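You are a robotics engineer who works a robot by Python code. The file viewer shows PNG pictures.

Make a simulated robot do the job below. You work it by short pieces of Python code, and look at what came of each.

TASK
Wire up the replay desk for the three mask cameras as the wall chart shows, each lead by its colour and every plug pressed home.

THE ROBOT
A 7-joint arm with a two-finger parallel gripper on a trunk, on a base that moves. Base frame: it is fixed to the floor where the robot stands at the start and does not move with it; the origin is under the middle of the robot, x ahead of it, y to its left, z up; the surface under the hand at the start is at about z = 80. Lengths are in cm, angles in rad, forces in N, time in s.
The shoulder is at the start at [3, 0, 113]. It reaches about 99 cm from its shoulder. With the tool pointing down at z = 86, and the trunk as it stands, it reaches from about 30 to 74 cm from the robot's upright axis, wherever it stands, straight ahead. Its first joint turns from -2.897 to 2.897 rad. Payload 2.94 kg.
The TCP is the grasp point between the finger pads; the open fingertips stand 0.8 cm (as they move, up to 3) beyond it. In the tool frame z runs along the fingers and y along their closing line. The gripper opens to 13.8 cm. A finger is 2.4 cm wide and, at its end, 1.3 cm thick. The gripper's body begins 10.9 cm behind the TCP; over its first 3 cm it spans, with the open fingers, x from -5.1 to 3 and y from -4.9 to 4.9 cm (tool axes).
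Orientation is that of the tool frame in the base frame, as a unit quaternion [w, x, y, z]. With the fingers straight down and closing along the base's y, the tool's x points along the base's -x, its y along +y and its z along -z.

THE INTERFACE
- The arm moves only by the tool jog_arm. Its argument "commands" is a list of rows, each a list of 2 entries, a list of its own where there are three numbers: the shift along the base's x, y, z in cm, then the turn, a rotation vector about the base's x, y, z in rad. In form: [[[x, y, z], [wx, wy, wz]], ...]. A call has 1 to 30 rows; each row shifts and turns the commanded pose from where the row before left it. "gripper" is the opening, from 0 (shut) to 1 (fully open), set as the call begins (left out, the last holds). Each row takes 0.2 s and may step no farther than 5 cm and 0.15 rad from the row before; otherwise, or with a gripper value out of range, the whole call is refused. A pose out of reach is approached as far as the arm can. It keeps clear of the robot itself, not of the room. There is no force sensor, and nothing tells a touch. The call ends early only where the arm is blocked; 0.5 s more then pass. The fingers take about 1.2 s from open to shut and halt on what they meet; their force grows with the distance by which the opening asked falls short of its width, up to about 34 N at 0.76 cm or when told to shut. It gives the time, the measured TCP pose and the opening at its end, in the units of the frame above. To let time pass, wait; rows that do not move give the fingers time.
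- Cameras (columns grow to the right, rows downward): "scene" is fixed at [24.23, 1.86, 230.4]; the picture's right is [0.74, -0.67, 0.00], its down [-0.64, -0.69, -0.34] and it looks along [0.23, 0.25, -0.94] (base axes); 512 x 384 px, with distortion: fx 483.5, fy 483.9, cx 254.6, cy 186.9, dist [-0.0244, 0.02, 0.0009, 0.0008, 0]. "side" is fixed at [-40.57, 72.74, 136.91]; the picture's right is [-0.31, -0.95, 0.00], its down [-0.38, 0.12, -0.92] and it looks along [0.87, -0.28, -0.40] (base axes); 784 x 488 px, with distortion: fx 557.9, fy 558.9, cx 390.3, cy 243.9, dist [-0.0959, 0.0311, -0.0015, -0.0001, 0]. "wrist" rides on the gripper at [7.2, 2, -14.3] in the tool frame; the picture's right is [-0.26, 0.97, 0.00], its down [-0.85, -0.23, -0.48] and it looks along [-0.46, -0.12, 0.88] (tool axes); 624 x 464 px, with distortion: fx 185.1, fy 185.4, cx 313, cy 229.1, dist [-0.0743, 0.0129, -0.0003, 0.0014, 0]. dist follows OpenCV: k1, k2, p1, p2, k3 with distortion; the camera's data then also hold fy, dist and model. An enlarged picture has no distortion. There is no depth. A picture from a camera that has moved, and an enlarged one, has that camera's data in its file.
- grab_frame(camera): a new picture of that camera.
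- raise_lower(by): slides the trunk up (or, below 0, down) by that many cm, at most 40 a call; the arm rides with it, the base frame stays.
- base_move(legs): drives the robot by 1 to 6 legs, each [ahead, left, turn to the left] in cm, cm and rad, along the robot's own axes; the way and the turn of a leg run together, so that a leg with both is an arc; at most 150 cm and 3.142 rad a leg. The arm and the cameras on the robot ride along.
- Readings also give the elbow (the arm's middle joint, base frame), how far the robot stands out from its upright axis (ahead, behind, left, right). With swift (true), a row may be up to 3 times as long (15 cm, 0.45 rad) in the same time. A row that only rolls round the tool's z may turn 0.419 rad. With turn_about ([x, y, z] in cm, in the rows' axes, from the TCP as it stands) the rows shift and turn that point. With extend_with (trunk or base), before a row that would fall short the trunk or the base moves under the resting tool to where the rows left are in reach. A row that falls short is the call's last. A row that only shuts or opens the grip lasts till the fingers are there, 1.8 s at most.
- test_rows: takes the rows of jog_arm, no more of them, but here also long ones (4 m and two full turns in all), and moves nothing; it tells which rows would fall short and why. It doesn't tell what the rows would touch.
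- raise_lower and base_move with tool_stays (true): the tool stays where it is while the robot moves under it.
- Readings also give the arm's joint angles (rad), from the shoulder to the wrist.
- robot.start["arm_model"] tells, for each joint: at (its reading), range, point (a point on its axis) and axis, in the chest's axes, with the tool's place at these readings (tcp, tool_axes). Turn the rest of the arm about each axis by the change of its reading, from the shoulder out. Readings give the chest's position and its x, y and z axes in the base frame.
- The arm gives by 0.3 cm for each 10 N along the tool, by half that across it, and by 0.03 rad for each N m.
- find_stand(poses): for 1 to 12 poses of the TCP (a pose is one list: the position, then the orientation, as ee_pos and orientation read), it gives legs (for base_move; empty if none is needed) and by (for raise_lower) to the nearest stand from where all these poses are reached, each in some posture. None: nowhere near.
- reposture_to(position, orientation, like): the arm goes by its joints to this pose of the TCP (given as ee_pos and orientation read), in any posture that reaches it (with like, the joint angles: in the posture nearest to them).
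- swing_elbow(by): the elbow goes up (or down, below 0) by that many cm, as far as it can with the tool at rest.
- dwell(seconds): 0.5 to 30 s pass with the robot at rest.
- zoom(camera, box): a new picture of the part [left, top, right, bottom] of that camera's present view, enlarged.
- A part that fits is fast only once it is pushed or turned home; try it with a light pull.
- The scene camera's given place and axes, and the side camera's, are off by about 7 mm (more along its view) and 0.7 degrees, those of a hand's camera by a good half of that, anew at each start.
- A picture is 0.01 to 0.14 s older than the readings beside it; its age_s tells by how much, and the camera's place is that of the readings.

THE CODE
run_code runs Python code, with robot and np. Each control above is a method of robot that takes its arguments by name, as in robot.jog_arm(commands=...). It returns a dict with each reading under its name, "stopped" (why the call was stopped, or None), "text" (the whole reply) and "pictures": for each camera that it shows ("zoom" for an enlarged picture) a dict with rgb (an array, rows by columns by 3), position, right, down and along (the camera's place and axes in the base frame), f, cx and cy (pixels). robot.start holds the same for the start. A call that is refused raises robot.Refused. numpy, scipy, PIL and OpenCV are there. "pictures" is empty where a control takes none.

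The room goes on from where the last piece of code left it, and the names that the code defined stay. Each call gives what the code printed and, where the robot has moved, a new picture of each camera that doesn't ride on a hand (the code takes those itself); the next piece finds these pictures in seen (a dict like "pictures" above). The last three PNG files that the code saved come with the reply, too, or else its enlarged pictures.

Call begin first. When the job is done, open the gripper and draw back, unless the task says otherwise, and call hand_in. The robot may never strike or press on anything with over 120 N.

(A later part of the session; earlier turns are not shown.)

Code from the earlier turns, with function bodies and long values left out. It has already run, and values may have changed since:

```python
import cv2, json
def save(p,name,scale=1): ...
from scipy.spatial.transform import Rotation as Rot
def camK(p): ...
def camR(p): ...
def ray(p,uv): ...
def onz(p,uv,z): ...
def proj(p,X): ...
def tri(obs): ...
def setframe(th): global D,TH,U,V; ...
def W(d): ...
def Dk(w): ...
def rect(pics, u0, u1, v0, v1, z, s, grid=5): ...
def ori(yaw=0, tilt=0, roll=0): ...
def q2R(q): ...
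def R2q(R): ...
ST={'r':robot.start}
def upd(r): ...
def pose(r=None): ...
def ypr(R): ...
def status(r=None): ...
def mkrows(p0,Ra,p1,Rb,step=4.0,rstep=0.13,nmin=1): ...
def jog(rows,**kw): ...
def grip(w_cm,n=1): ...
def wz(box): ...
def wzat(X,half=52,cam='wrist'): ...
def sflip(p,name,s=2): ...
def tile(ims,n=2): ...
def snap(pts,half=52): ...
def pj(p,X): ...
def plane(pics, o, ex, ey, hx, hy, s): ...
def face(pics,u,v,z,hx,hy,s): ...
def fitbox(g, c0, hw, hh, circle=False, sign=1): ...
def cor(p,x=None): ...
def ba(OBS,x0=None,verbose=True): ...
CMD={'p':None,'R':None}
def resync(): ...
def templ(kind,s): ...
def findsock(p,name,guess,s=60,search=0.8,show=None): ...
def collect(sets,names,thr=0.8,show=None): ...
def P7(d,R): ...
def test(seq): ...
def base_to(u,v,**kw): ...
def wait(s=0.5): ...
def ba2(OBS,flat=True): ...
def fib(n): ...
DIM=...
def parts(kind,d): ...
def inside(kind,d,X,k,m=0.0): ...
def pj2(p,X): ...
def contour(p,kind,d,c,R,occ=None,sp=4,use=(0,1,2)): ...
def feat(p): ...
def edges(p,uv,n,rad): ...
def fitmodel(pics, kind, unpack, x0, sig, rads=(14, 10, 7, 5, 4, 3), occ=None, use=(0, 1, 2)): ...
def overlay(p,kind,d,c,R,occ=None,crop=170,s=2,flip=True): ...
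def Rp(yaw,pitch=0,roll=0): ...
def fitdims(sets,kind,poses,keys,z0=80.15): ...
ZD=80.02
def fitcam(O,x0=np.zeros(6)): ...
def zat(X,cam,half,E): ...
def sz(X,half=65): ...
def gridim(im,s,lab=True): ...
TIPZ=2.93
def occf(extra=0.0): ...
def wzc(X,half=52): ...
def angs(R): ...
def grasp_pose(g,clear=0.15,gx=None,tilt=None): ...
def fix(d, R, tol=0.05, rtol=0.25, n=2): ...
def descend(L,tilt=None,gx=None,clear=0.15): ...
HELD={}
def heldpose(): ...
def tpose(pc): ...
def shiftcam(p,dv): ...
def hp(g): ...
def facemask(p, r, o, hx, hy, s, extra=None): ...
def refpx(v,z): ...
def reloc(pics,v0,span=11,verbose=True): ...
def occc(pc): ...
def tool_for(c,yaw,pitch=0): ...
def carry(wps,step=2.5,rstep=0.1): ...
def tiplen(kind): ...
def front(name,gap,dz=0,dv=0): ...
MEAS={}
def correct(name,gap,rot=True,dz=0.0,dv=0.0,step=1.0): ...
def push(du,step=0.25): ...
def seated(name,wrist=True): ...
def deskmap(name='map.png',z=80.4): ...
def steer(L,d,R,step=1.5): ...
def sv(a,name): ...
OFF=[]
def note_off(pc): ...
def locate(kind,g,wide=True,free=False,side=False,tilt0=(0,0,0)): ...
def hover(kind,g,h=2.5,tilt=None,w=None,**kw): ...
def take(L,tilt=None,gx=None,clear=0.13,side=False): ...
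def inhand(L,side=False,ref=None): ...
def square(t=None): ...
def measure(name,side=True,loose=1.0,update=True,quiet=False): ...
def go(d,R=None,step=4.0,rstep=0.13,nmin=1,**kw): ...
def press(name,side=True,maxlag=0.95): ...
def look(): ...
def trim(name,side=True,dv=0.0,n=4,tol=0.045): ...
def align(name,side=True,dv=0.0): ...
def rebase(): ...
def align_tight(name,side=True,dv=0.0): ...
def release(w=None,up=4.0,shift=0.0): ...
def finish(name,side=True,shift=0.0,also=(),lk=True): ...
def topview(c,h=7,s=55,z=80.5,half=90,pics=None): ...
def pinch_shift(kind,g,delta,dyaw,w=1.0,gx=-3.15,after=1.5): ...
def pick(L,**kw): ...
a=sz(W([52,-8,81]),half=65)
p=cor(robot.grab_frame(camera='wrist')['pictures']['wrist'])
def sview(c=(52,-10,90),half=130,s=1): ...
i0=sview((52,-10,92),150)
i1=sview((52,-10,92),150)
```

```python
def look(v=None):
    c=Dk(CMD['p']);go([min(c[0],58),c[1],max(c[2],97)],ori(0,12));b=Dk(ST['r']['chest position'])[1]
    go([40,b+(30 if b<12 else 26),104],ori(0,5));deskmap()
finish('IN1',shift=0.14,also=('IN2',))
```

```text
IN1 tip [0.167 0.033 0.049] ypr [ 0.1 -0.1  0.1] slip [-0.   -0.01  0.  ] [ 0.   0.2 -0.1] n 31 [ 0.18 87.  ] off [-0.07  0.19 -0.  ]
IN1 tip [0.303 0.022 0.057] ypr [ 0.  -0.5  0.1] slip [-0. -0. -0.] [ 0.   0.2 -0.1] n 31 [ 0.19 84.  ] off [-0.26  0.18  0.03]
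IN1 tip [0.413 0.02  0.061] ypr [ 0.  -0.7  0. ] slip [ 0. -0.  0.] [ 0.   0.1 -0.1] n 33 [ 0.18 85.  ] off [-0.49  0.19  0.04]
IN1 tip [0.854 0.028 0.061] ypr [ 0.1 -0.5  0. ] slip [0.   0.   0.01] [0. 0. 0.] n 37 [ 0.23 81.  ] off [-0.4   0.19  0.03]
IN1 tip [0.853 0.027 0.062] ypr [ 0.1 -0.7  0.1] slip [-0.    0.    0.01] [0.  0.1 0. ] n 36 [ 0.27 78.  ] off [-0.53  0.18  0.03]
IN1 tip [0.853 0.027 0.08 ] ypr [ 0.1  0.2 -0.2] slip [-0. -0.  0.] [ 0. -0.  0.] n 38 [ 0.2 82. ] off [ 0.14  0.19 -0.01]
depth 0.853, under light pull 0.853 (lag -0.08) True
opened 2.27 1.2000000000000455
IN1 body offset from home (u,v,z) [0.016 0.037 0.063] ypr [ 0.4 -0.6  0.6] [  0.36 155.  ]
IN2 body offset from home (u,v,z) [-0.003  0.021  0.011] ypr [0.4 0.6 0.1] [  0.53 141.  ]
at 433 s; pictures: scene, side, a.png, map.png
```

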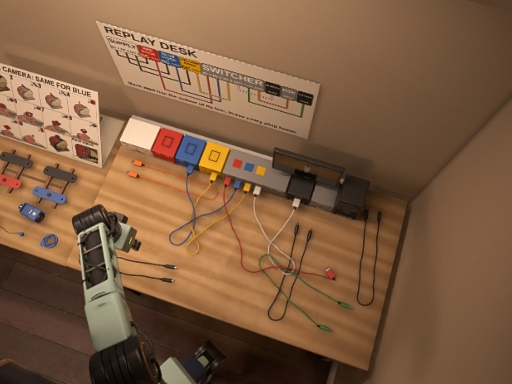

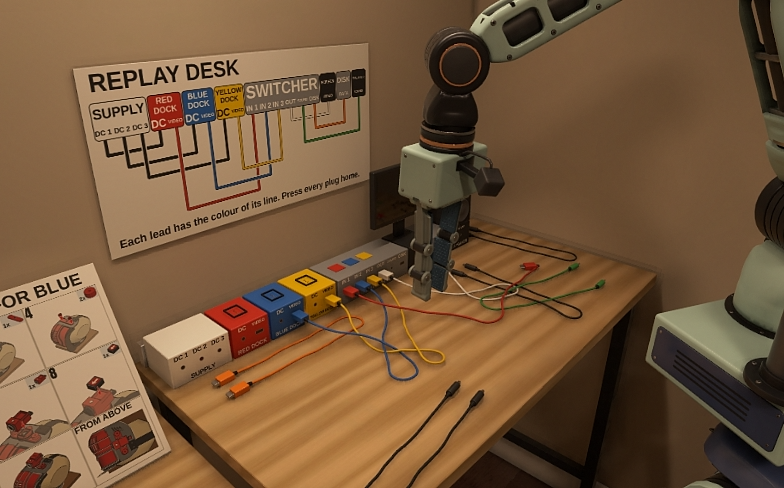

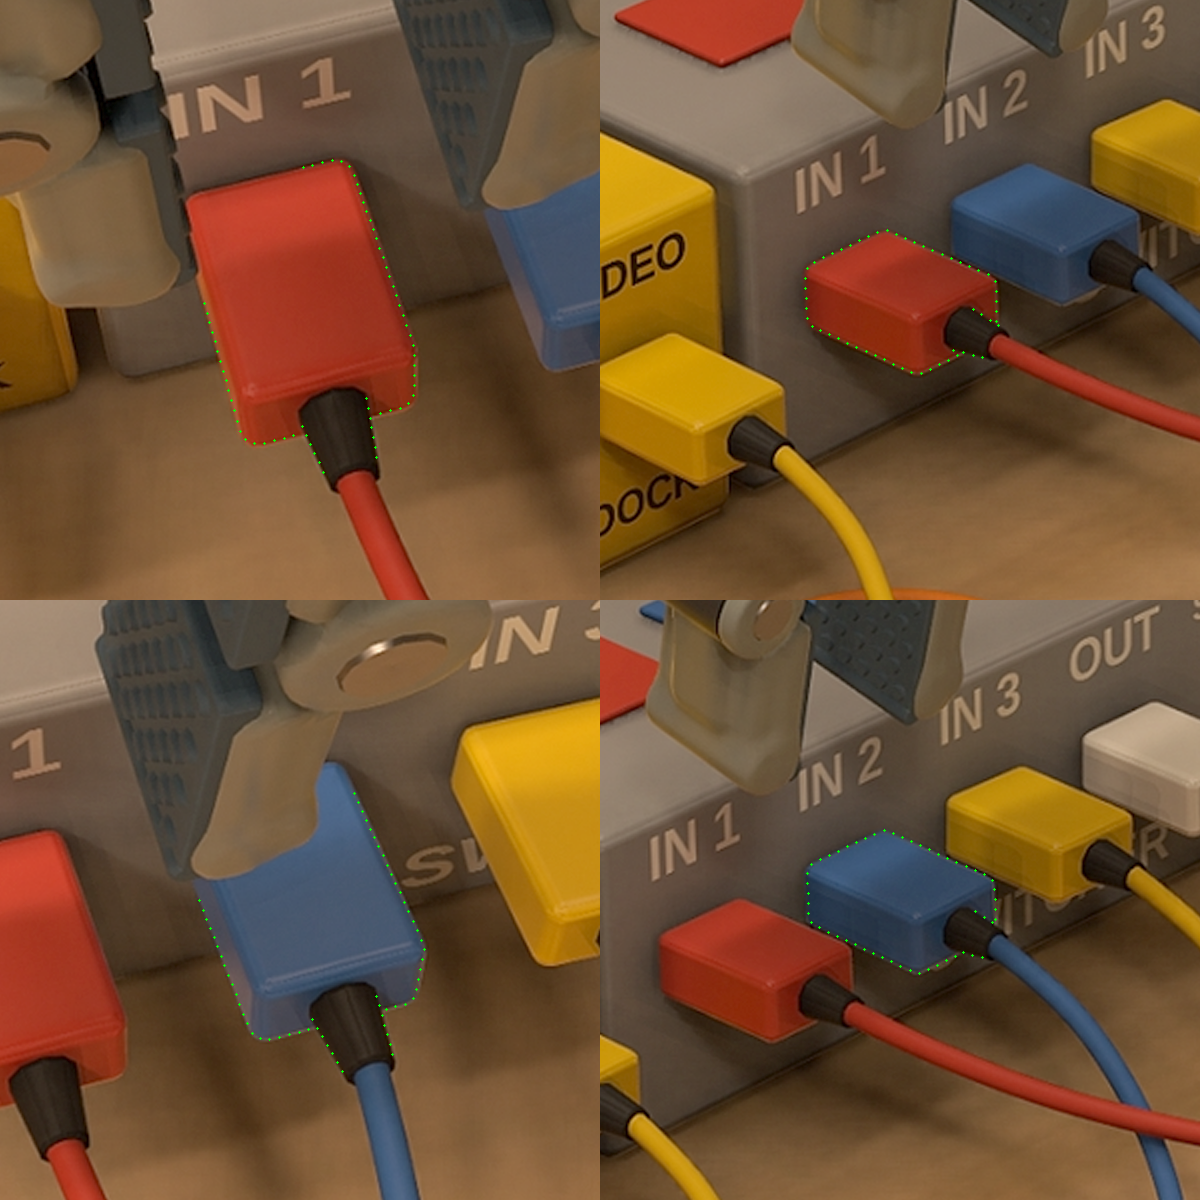

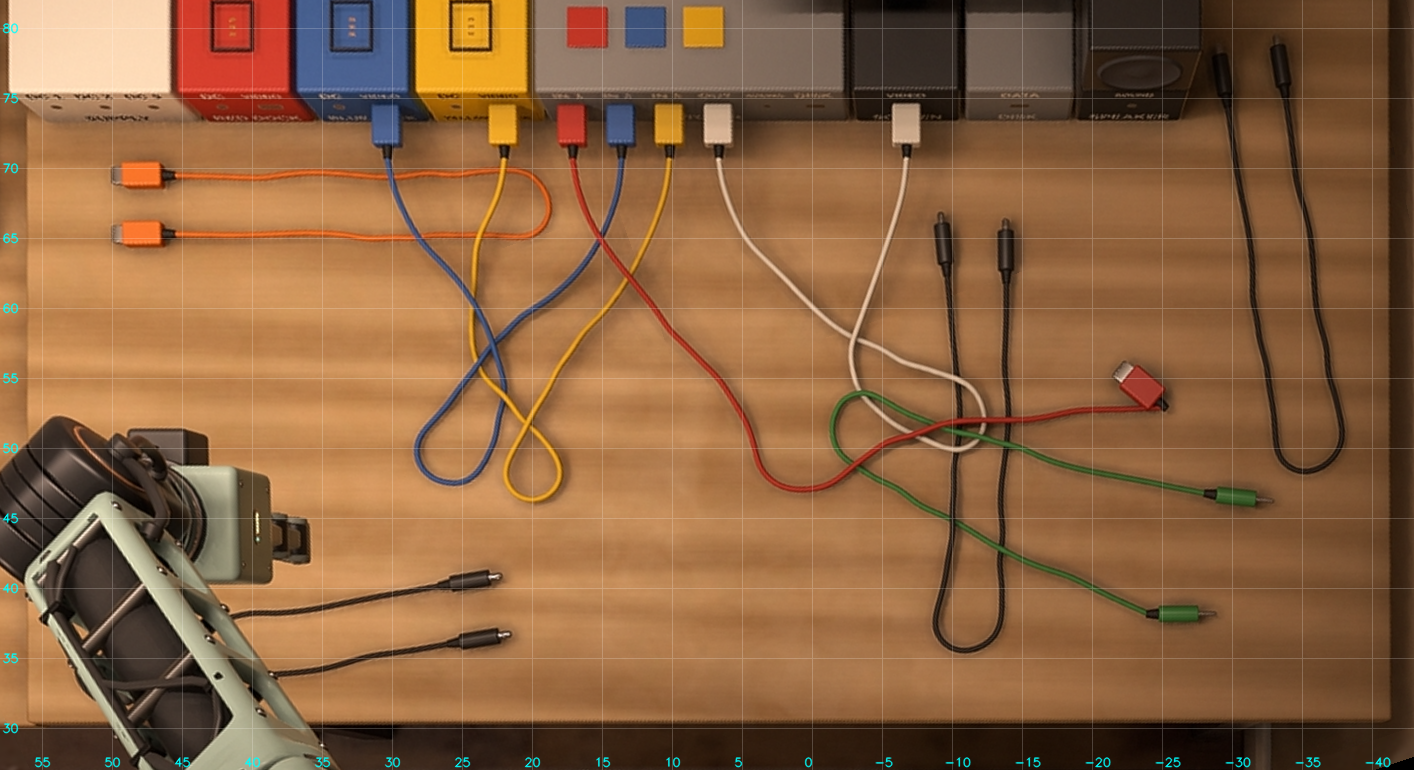

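```python
go([48,0,100],ori(-30,5));go([52.7,-17.5,88],ori(-90,0),gripper=4/13.8);wait();OFF.clear();status()
L=locate('v',(54.5,-23.3,45))
sv(topview([53,-20],h=7),'a.png');sv(L['im'],'b.png');sv(sview((53,-20,81),65),'c.png')
```

```text
t=438.2 desk [ 52.783 -17.368  87.91 ] yaw/tilt/roll [-89.55   0.02  -0.26] w 3.98 q [-0.457, 0.759, -0.408, 1.649, 0.382, 0.815, 0.942] elbow [ 30.  -2. 137.]
plug u 54.36 v -23.51 yaw 49.5 dz -0.00 pitch 0.0 roll 0.1 score 0.80 off [ 0.024  0.178 -0.17 ]
at 438 s; pictures: scene, side, a.png, b.png, c.png
```

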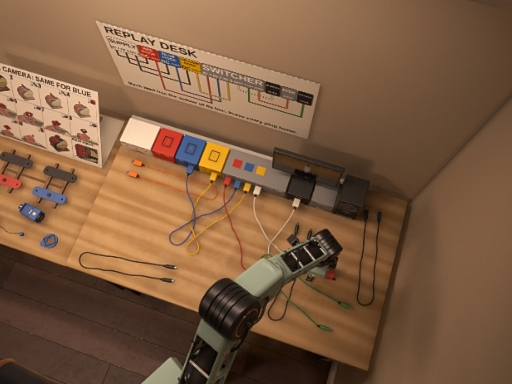

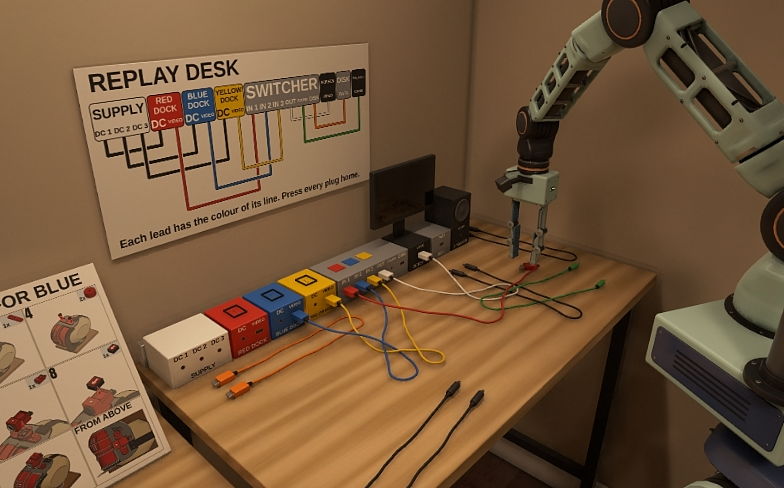

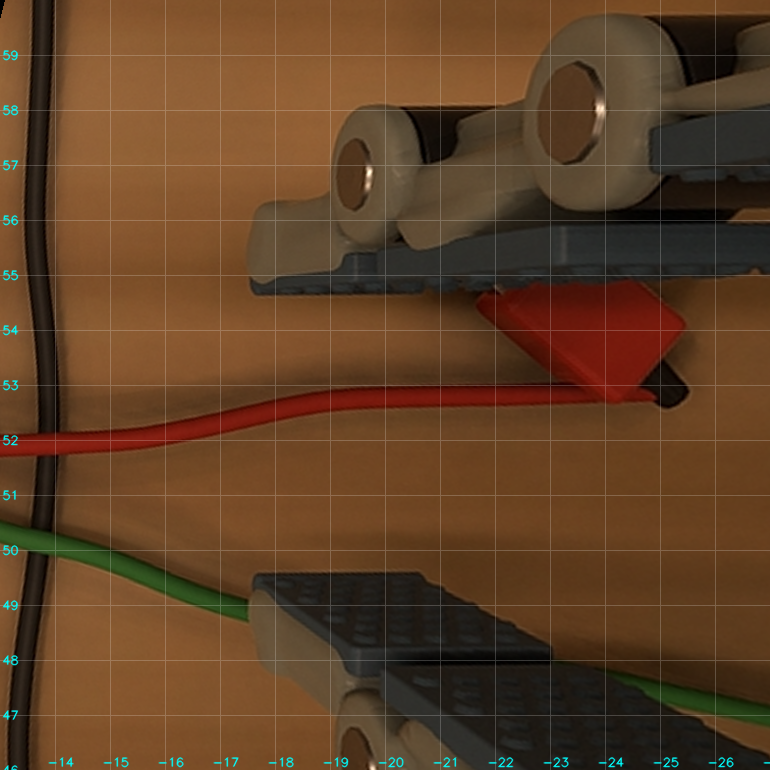

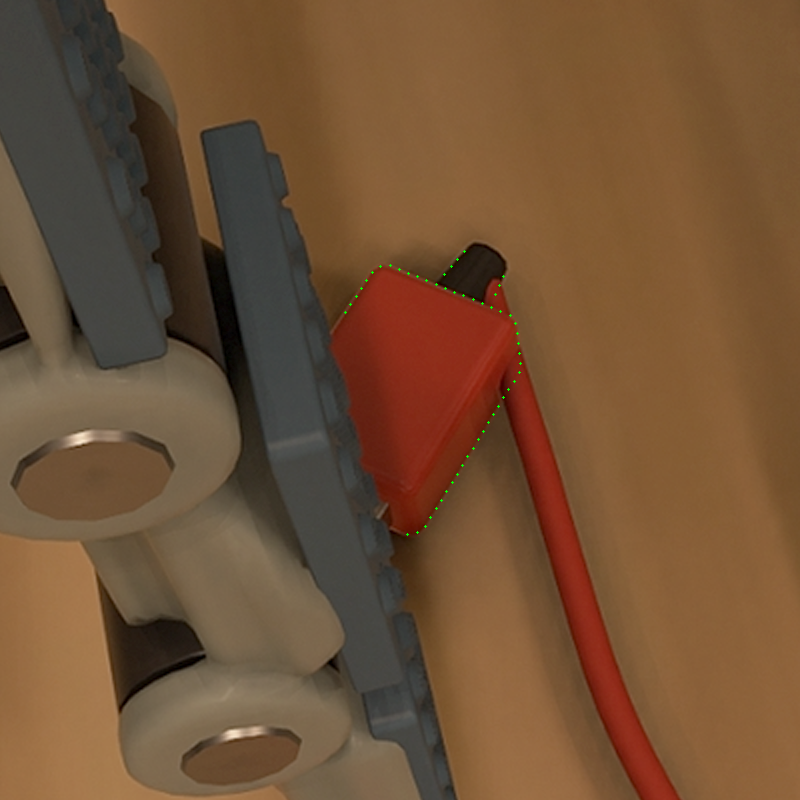

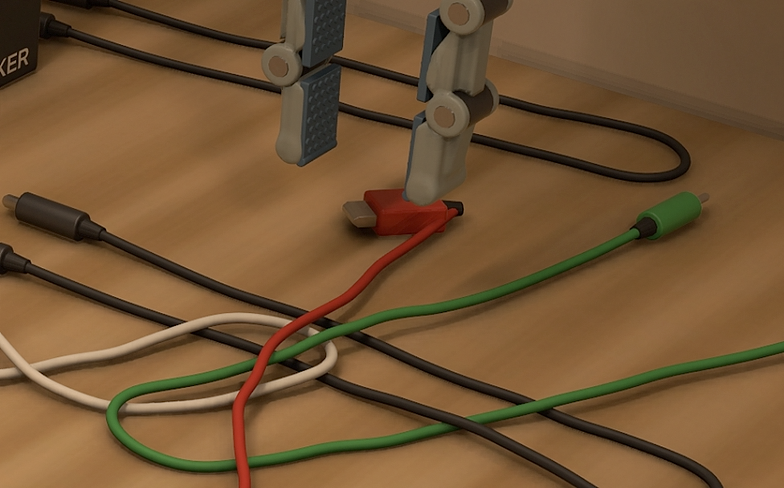

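```python
def pinch_at(u,v,yaw,w=1.6,clear=0.1):
    R=ori(yaw,0);d=np.array([u,v,ZD+clear+TIPZ])
    go(d+[0,0,3.5],R,gripper=w/13.8);wait();OFF.clear()
    for h in (2.2,1.2):
        note_off(wzc(W([u,v,80.5])));go(d+[0,0,h]-Dk(np.mean(OFF,0)),R);wait()
    note_off(wzc(W([u,v,80.5])));go(d-Dk(np.mean(OFF,0)),R,step=0.6);wait();grip(0);wait();print('pinch',ST['r']['width'],ST['e'])
pinch_at(52.58,-18.3,-82)
c=Dk(CMD['p']);go(c+[-0.2,0.8,1.2],step=0.7);go(c+[-0.8,4.5,1.3],step=0.7);wait()
i0=sview((53,-18,81),65)
grip(1.6);go(Dk(CMD['p'])+[0,0,4],step=1.3);go([53,-19,91],ori(-45,8),gripper=6/13.8);wait()
sv(np.hstack([i0,sview((53,-18,81),65)]),'b.png');sv(topview([53,-20],h=7),'a.png')
```

```text
pinch 0.29 [ 0.065  0.076 -0.037]
at 451 s; pictures: scene, side, b.png, a.png
```

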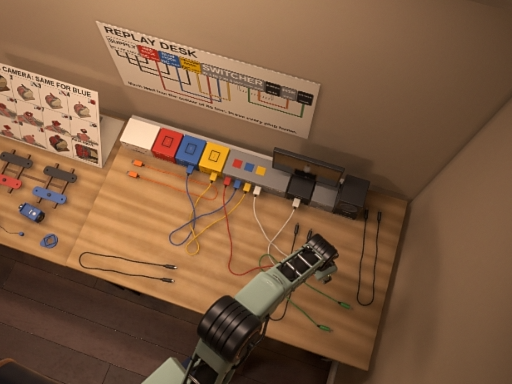

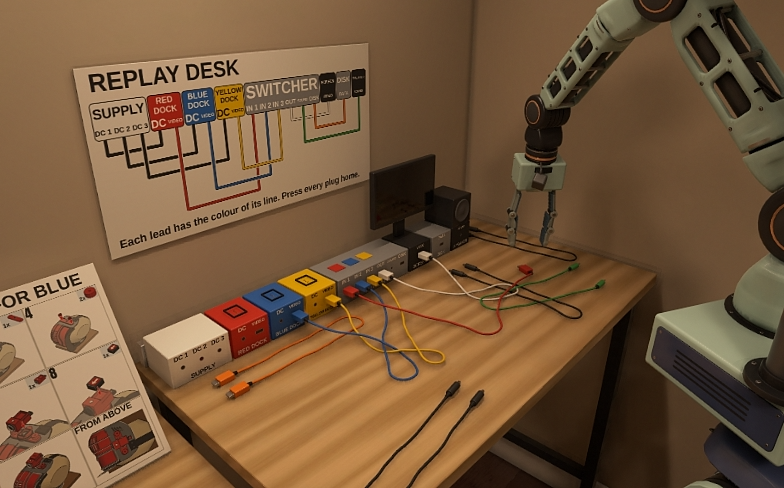

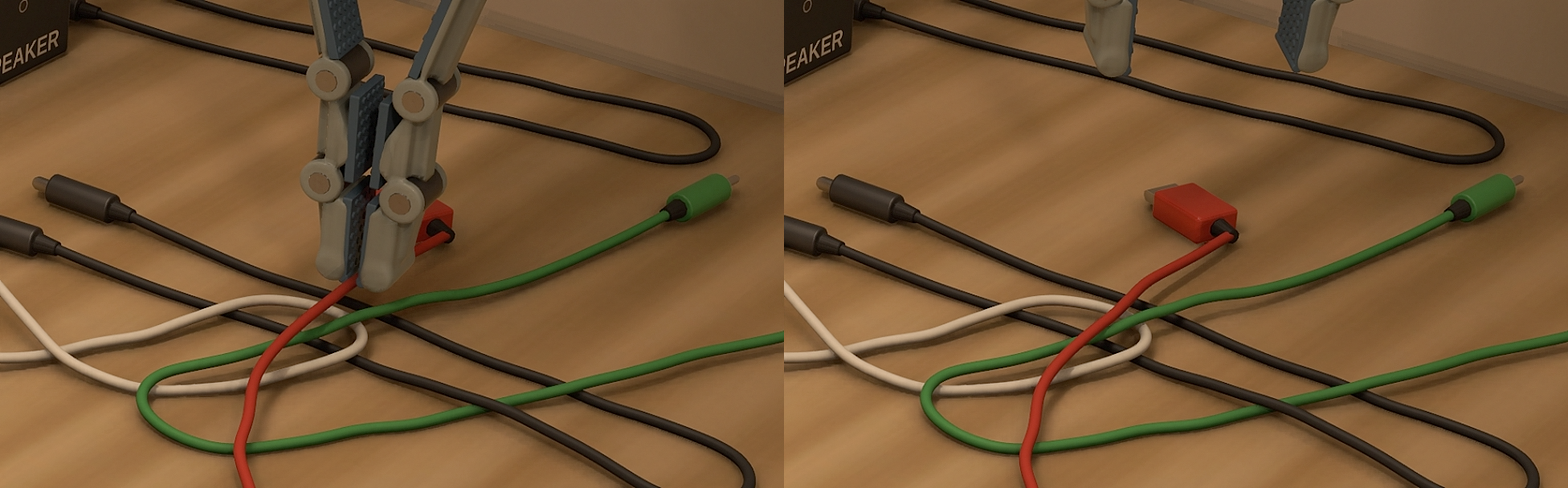

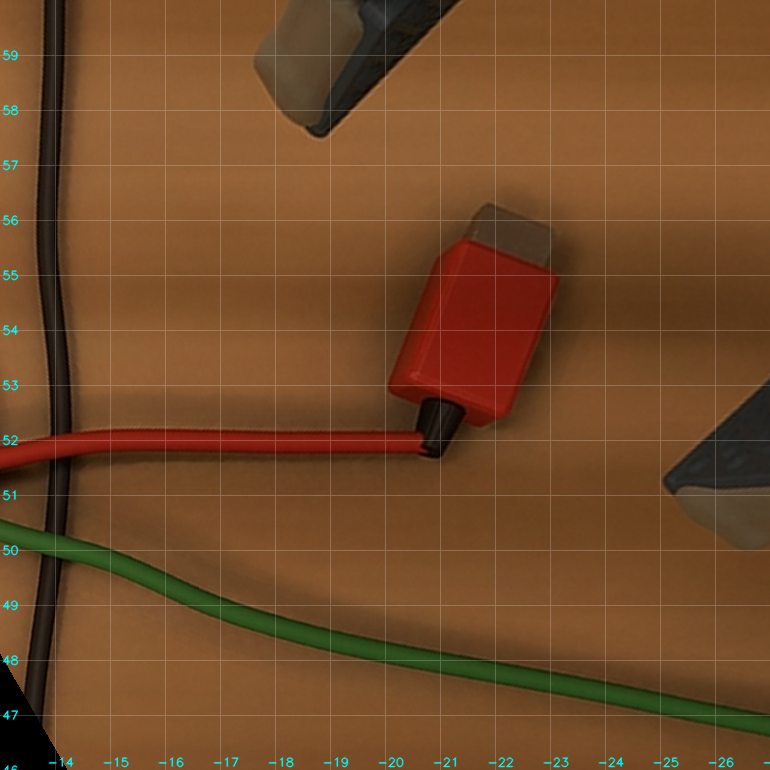

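```python
L=hover('v',(53.9,-21.55,-19),w=2.8);pick(L)
carry([(53,-19,88,-15),(51,-8,103,0),(50,4,112,0)],step=2.5)
base_to(0,22);wait();print(Dk(heldpose()[0]))
carry([(50,31,106,0),(56,37,95,0),(63,37.8,88,0),front('RV',2.5,1.5),front('RV',1.6)],step=2.5);wait()
align('RV');sv(MEAS['im'],'a.png');status()
```

```text
plug u 53.97 v -21.50 yaw -21.4 dz -0.01 pitch -0.2 roll -0.4 score 0.80 off [ 0.009  0.231 -0.079]
plug u 54.01 v -21.37 yaw -21.5 dz -0.02 pitch -0.5 roll -0.8 score 0.80 off [-0.009  0.128  0.092]
plug u 54.03 v -21.40 yaw -21.4 dz -0.02 pitch -0.4 roll -0.7 score 0.88 off [0.098 0.175 0.178]
in hand [-0.381  0.032  2.791] world [ 54.015 -21.381  80.61 ] ypr [-21.478  -0.343  -0.728] tool [-21.486  12.305  -0.181] [  0.19 109.  ] w 2.01
in hand [-0.387  0.025  2.796] world [ 54.149 -21.608  83.09 ] ypr [-21.628  -0.434  -0.77 ] tool [-21.484  12.255  -0.196] [  0.14 111.  ] w 2.01
pitch in jaws 12.7, tool tilt 12.3
base [  0.051  22.148 112.95 ] [-10.79, 18.98, 0.007]
[ 49.781  24.342 112.21 ]
RV tip [-1.635  0.09   0.014] ypr [-0.3  0.3 -0. ] slip [ 0.01 -0.   -0.  ] [ 0.  -0.3 -0.1] n 31 [  0.38 135.  ] off [-0.04  0.11  0.01]
RV tip [-0.715  0.015 -0.036] ypr [-0.3  0.1 -0. ] slip [ 0.01  0.   -0.  ] [-0.  -0.2 -0.2] n 33 [  0.2 134. ] off [-0.07  0.13 -0.03]
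RV tip [-0.401  0.012  0.045] ypr [-0.3  0.1 -0. ] slip [ 0.    0.   -0.01] [-0.  -0.2 -0.2] n 32 [  0.23 132.  ] off [-0.17  0.14  0.03]
t=473.1 desk [69.883 37.728 86.11 ] yaw/tilt/roll [-0.14 12.22  0.04] w 2.01 q [-0.686, 1.03, 0.166, 1.121, -0.272, 0.808, 0.428] elbow [ 34.  27. 129.]
at 473 s; pictures: scene, side, b.png, a.png
```

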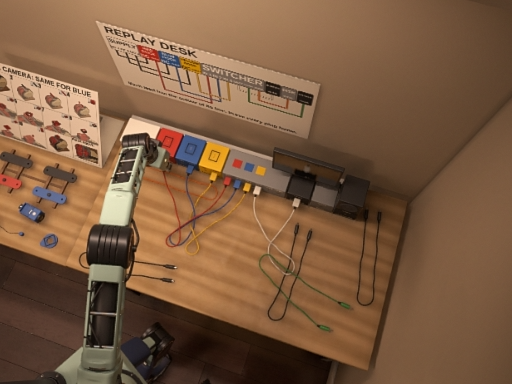

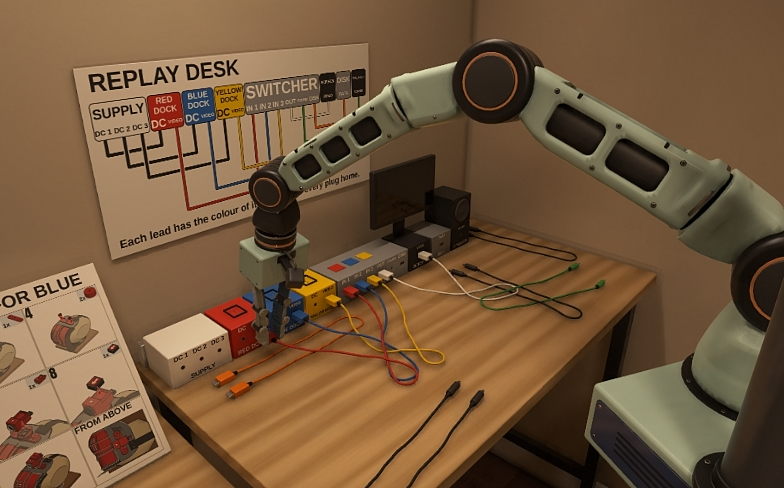

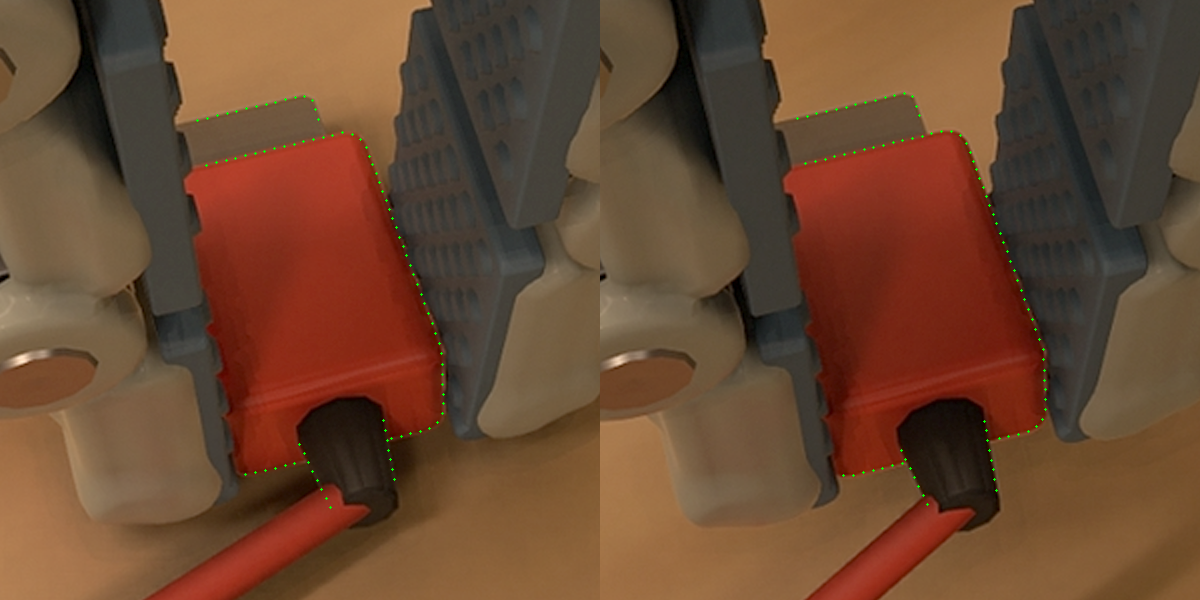

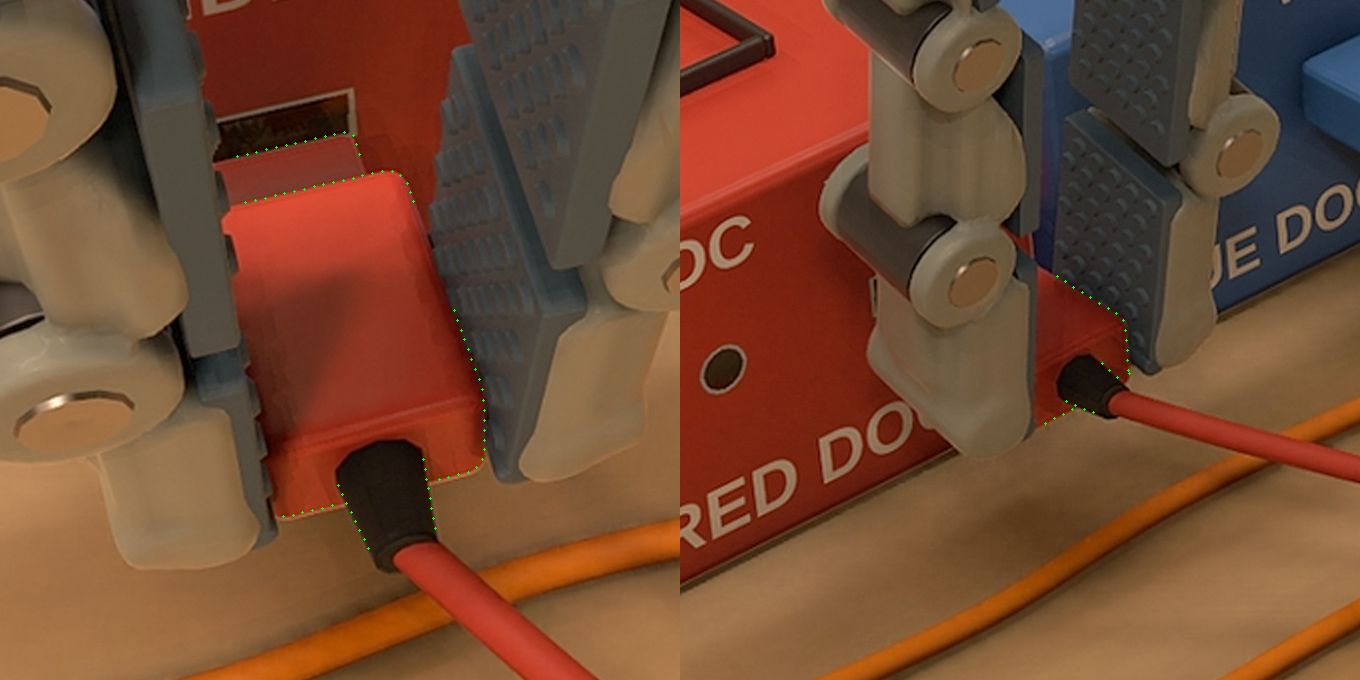

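```python
finish('RV')
```

```text
RV tip [ 0.122 -0.043  0.052] ypr [-0.4  0.1 -0. ] slip [0. 0. 0.] [ 0.  -0.3 -0.3] n 31 [  0.35 116.  ] off [-0.34  0.09  0.04]
RV tip [ 0.293 -0.018  0.051] ypr [-0.4 -0.2 -0.1] slip [-0.    0.01 -0.01] [-0.  -0.4 -0.2] n 33 [  0.35 113.  ] off [-0.5   0.11  0.06]
RV tip [ 0.423 -0.     0.052] ypr [-0.3 -0.4 -0.1] slip [-0.  0. -0.] [-0.  -0.4 -0.1] n 34 [  0.32 113.  ] off [-0.71  0.13  0.07]
RV tip [0.849 0.018 0.033] ypr [-0.3 -0.6 -0.1] slip [ 0.    0.   -0.01] [-0.  -0.2 -0.2] n 38 [  0.21 110.  ] off [-0.64  0.15  0.07]
RV tip [0.857 0.017 0.026] ypr [-0.3 -0.7 -0.1] slip [-0. -0. -0.] [-0.  -0.2 -0.2] n 38 [  0.25 103.  ] off [-0.76  0.14  0.07]
RV tip [0.86  0.018 0.035] ypr [-0.3  0.1  0. ] slip [ 0.  0. -0.] [-0.  -0.2 -0.2] n 38 [  0.23 106.  ] off [-0.08  0.14  0.03]
depth 0.857, under light pull 0.860 (lag -0.09) True
opened 2.39 0.8000000000000114
RV body offset from home (u,v,z) [ 0.037  0.015 -0.004] ypr [-0.4  0.2 -0.4] [  0.38 156.  ]
at 488 s; pictures: scene, side, a.png, map.png
```

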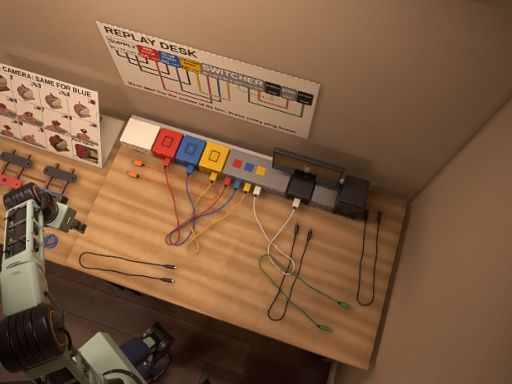

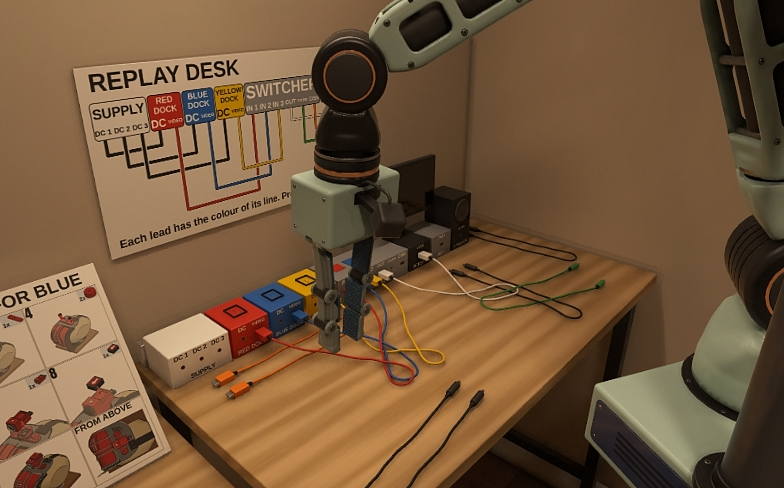

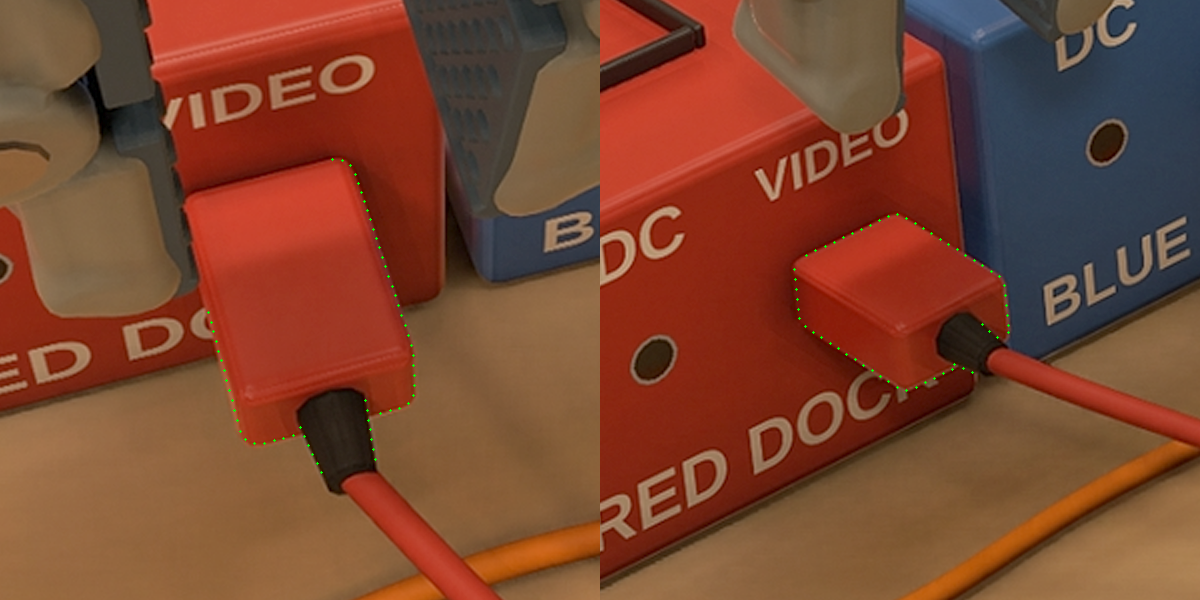

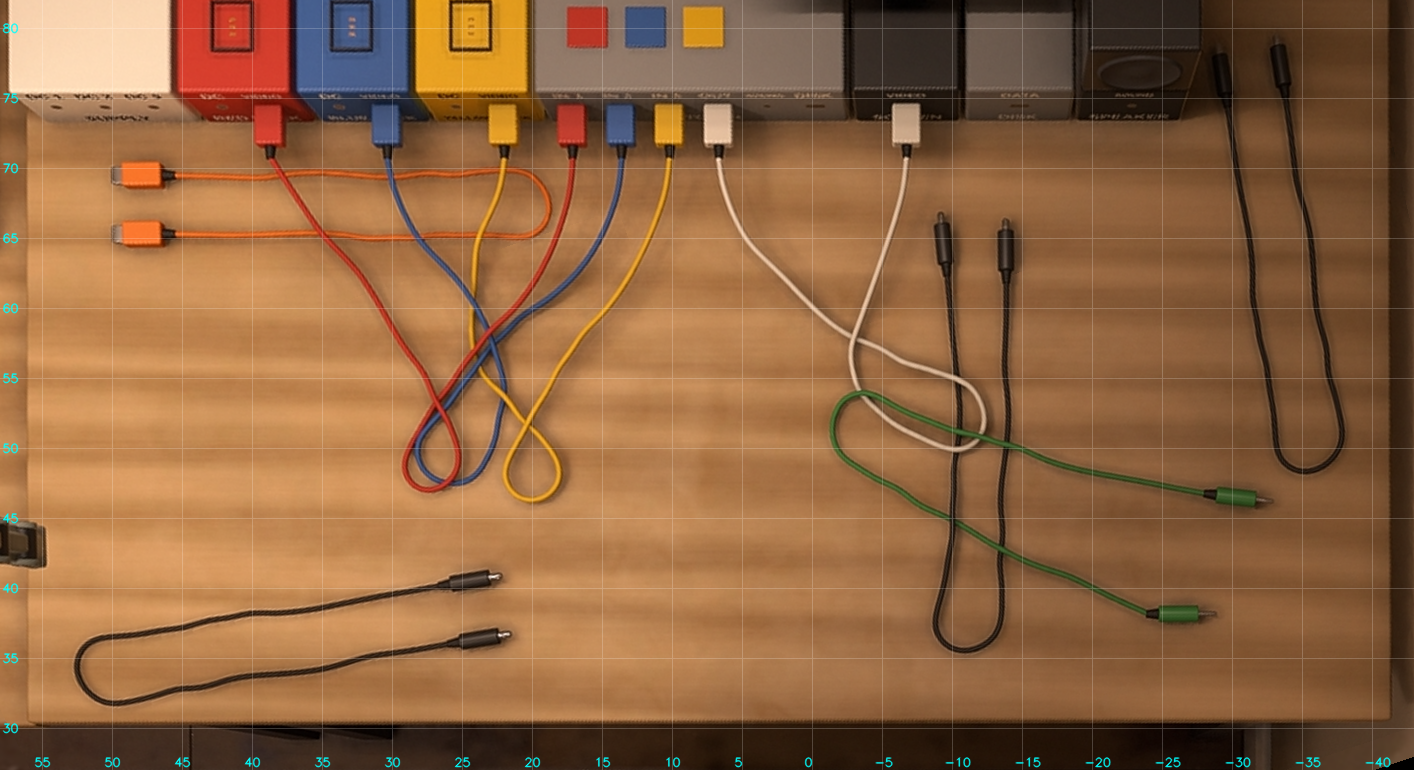

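```python
go([45,22,102],ori(0,10));base_to(0,0)
go([48,-15,98],ori(-50,12))
L=hover('s',(46.5,-30.3,-96),w=2.6);sv(L['im'],'a.png')
pick(L,side=True,clear=0.1);status()
```

```text
base [ -0.252  -0.432 112.81 ] [-0.11, -0.35, 0.011]
plug u 46.49 v -30.29 yaw -96.5 dz 0.00 pitch 0.1 roll -0.0 score 0.93 off [-0.286  0.037  0.127]
plug u 46.50 v -30.26 yaw -96.5 dz 0.00 pitch 0.2 roll 0.0 score 0.95 off [-0.182  0.019  0.019]
plug u 46.46 v -30.19 yaw -96.4 dz 0.01 pitch 0.2 roll 0.0 score 0.93 off [-0.103  0.005  0.051]
in hand [-0.451  0.023  2.778] world [ 46.498 -30.206  80.613] ypr [-96.014   0.242  -0.001] tool [-96.07   11.963  -0.085] [ 0.33 63.  ] w 1.22
in hand [-0.464  0.034  2.787] world [ 46.511 -30.262  83.077] ypr [-95.691   0.406   0.038] tool [-96.153  12.025  -0.043] [ 0.31 79.  ] w 1.22
pitch in jaws 11.6, tool tilt 12.0
t=503.1 desk [ 46.686 -29.414  85.51 ] yaw/tilt/roll [-96.17  12.01  -0.04] w 1.22 q [-0.314, 0.74, -0.347, 1.782, 0.061, 0.581, 1.185] elbow [ 28.  -8. 137.]
at 503 s; pictures: scene, side, a.png, b.png
```

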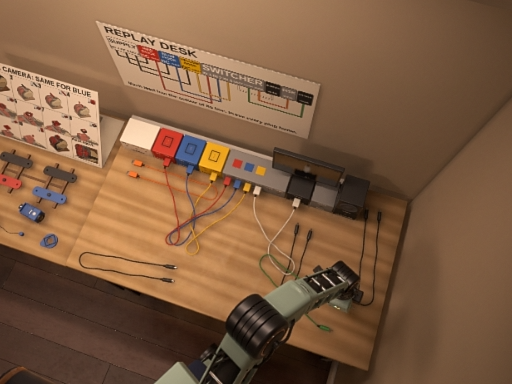

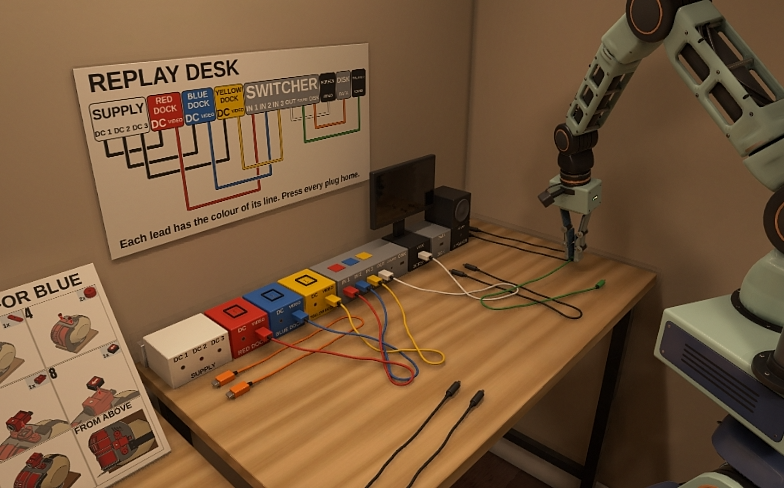

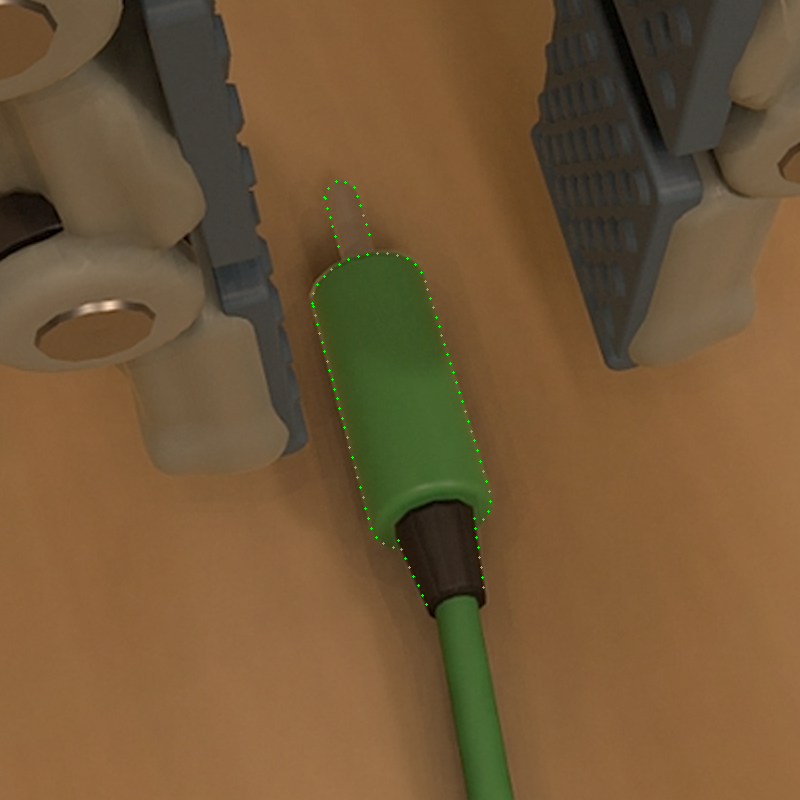

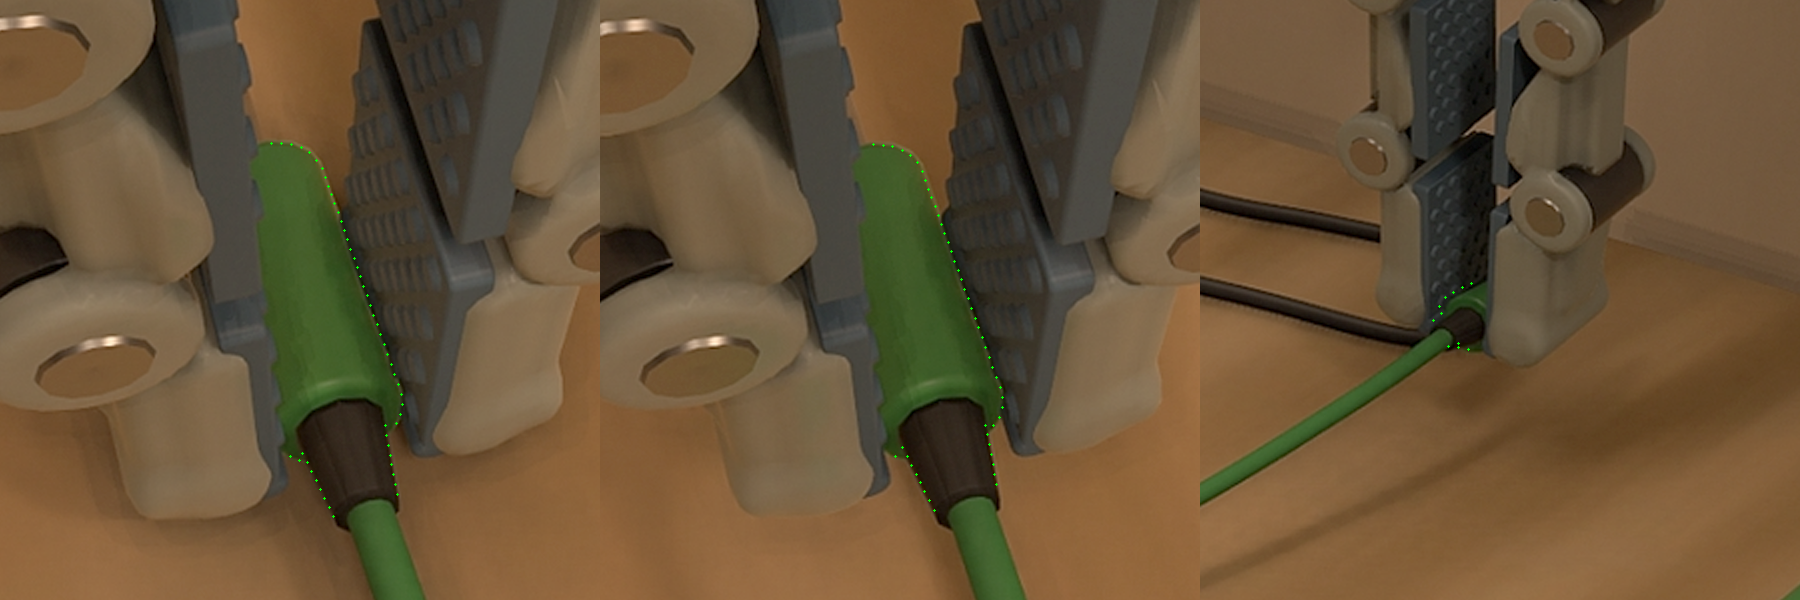

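```python
def sidecheck():
    kind=HELD['kind'];d=DIM[kind];c0,R0_=heldpose();pw=wzc(c0);p,R=tpose(pw);c0,R0_=p+R@HELD['c'],R@HELD['R']
    occ=occc(pw);pics=[pw,sz(c0)];best=None
    un=lambda x,i:(d,c0+R0_@x[:3]+(x[6:9] if i==1 else 0),R0_@Rot.from_rotvec(x[3:6]).as_matrix())
    x,sd,qq=fitmodel(pics,kind,un,np.zeros(9),[0.05,0.03,0.04,1e-4 if kind in 'cs' else 0.005,0.04,0.01]+[0.12]*3,occ=occ,rads=(12,8,5,3,3))
    print('sidecheck slip',x[:3],np.degrees(x[3:6]),'+-',np.degrees(sd[3:6]),'cam diff',Dk(x[6:9]),np.round(qq,2))
    return x,tile([overlay(q,kind,*un(x,i),occ,crop=150,flip=(i==0)) for i,q in enumerate(pics)],2)
carry([(48,-25,92,-85),(53,-13,102,-40),(57,1,102,15),(59,5,96,45)],step=2.5);wait()
x,im=sidecheck();sv(im,'b.png')
carry([(63,3.5,89,10),front('SND',3.0,1.5),front('SND',2.4)]);wait()
align_tight('SND');sv(MEAS['im'],'a.png');status()
```

```text
sidecheck slip [-0.    -0.006  0.012] [ 0.    -0.774 -0.079] +- [0.006 0.995 0.288] cam diff [-0.015 -0.021  0.017] [  0.34 102.  ]
SND tip [-2.357  0.148  0.043] ypr [-0.1  0.5  0.1] slip [ 0.01 -0.   -0.01] [ 0.  -0.3 -0.1] n 22 [ 0.32 75.  ] off [0.02 0.16 0.02]
SND tip [-1.886 -0.011  0.015] ypr [-0.2 -0.  -0. ] slip [ 0.  0. -0.] [ 0.  -0.2 -0.1] n 25 [ 0.29 73.  ] off [0.03 0.16 0.03]
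SND tip [-0.882  0.031 -0.056] ypr [0. 0. 0.] slip [ 0.    0.   -0.01] [ 0.  -0.3  0. ] n 27 [ 0.33 74.  ] off [ 0.05  0.19 -0.03]
SND tip [-0.287 -0.138  0.056] ypr [ 0. -0.  0.] slip [ 0.    0.   -0.01] [ 0.  -0.2  0. ] n 25 [ 0.33 74.  ] off [0.06 0.04 0.06]
SND tip [-0.22  -0.013 -0.049] ypr [-0. -0.  0.] slip [0. 0. 0.] [ 0.  -0.2 -0. ] n 27 [ 0.35 72.  ] off [ 0.07  0.09 -0.02]
SND tip [-0.217 -0.013 -0.046] ypr [-0. -0.  0.] slip [ 0.  0. -0.] [ 0.  -0.2  0. ] n 25 [ 0.37 72.  ] off [ 0.02  0.09 -0.04]
SND tip [-0.215 -0.012  0.048] ypr [-0. -0. -0.] slip [-0.  0. -0.] [ 0.  -0.2  0. ] n 27 [ 0.32 74.  ] off [-0.02  0.09  0.03]
SND tip [-0.123  0.024  0.037] ypr [-0. -0. -0.] slip [-0.  0.  0.] [ 0.  -0.2  0. ] n 25 [ 0.33 74.  ] off [0.02 0.13 0.04]
t=520.3 desk [69.623  2.839 86.01 ] yaw/tilt/roll [-0.03 11.75  0.03] w 1.22 q [-0.585, 0.967, -0.012, 1.234, -0.009, 0.737, 0.084] elbow [ 34.   1. 130.]
at 520 s; pictures: scene, side, b.png, a.png
```

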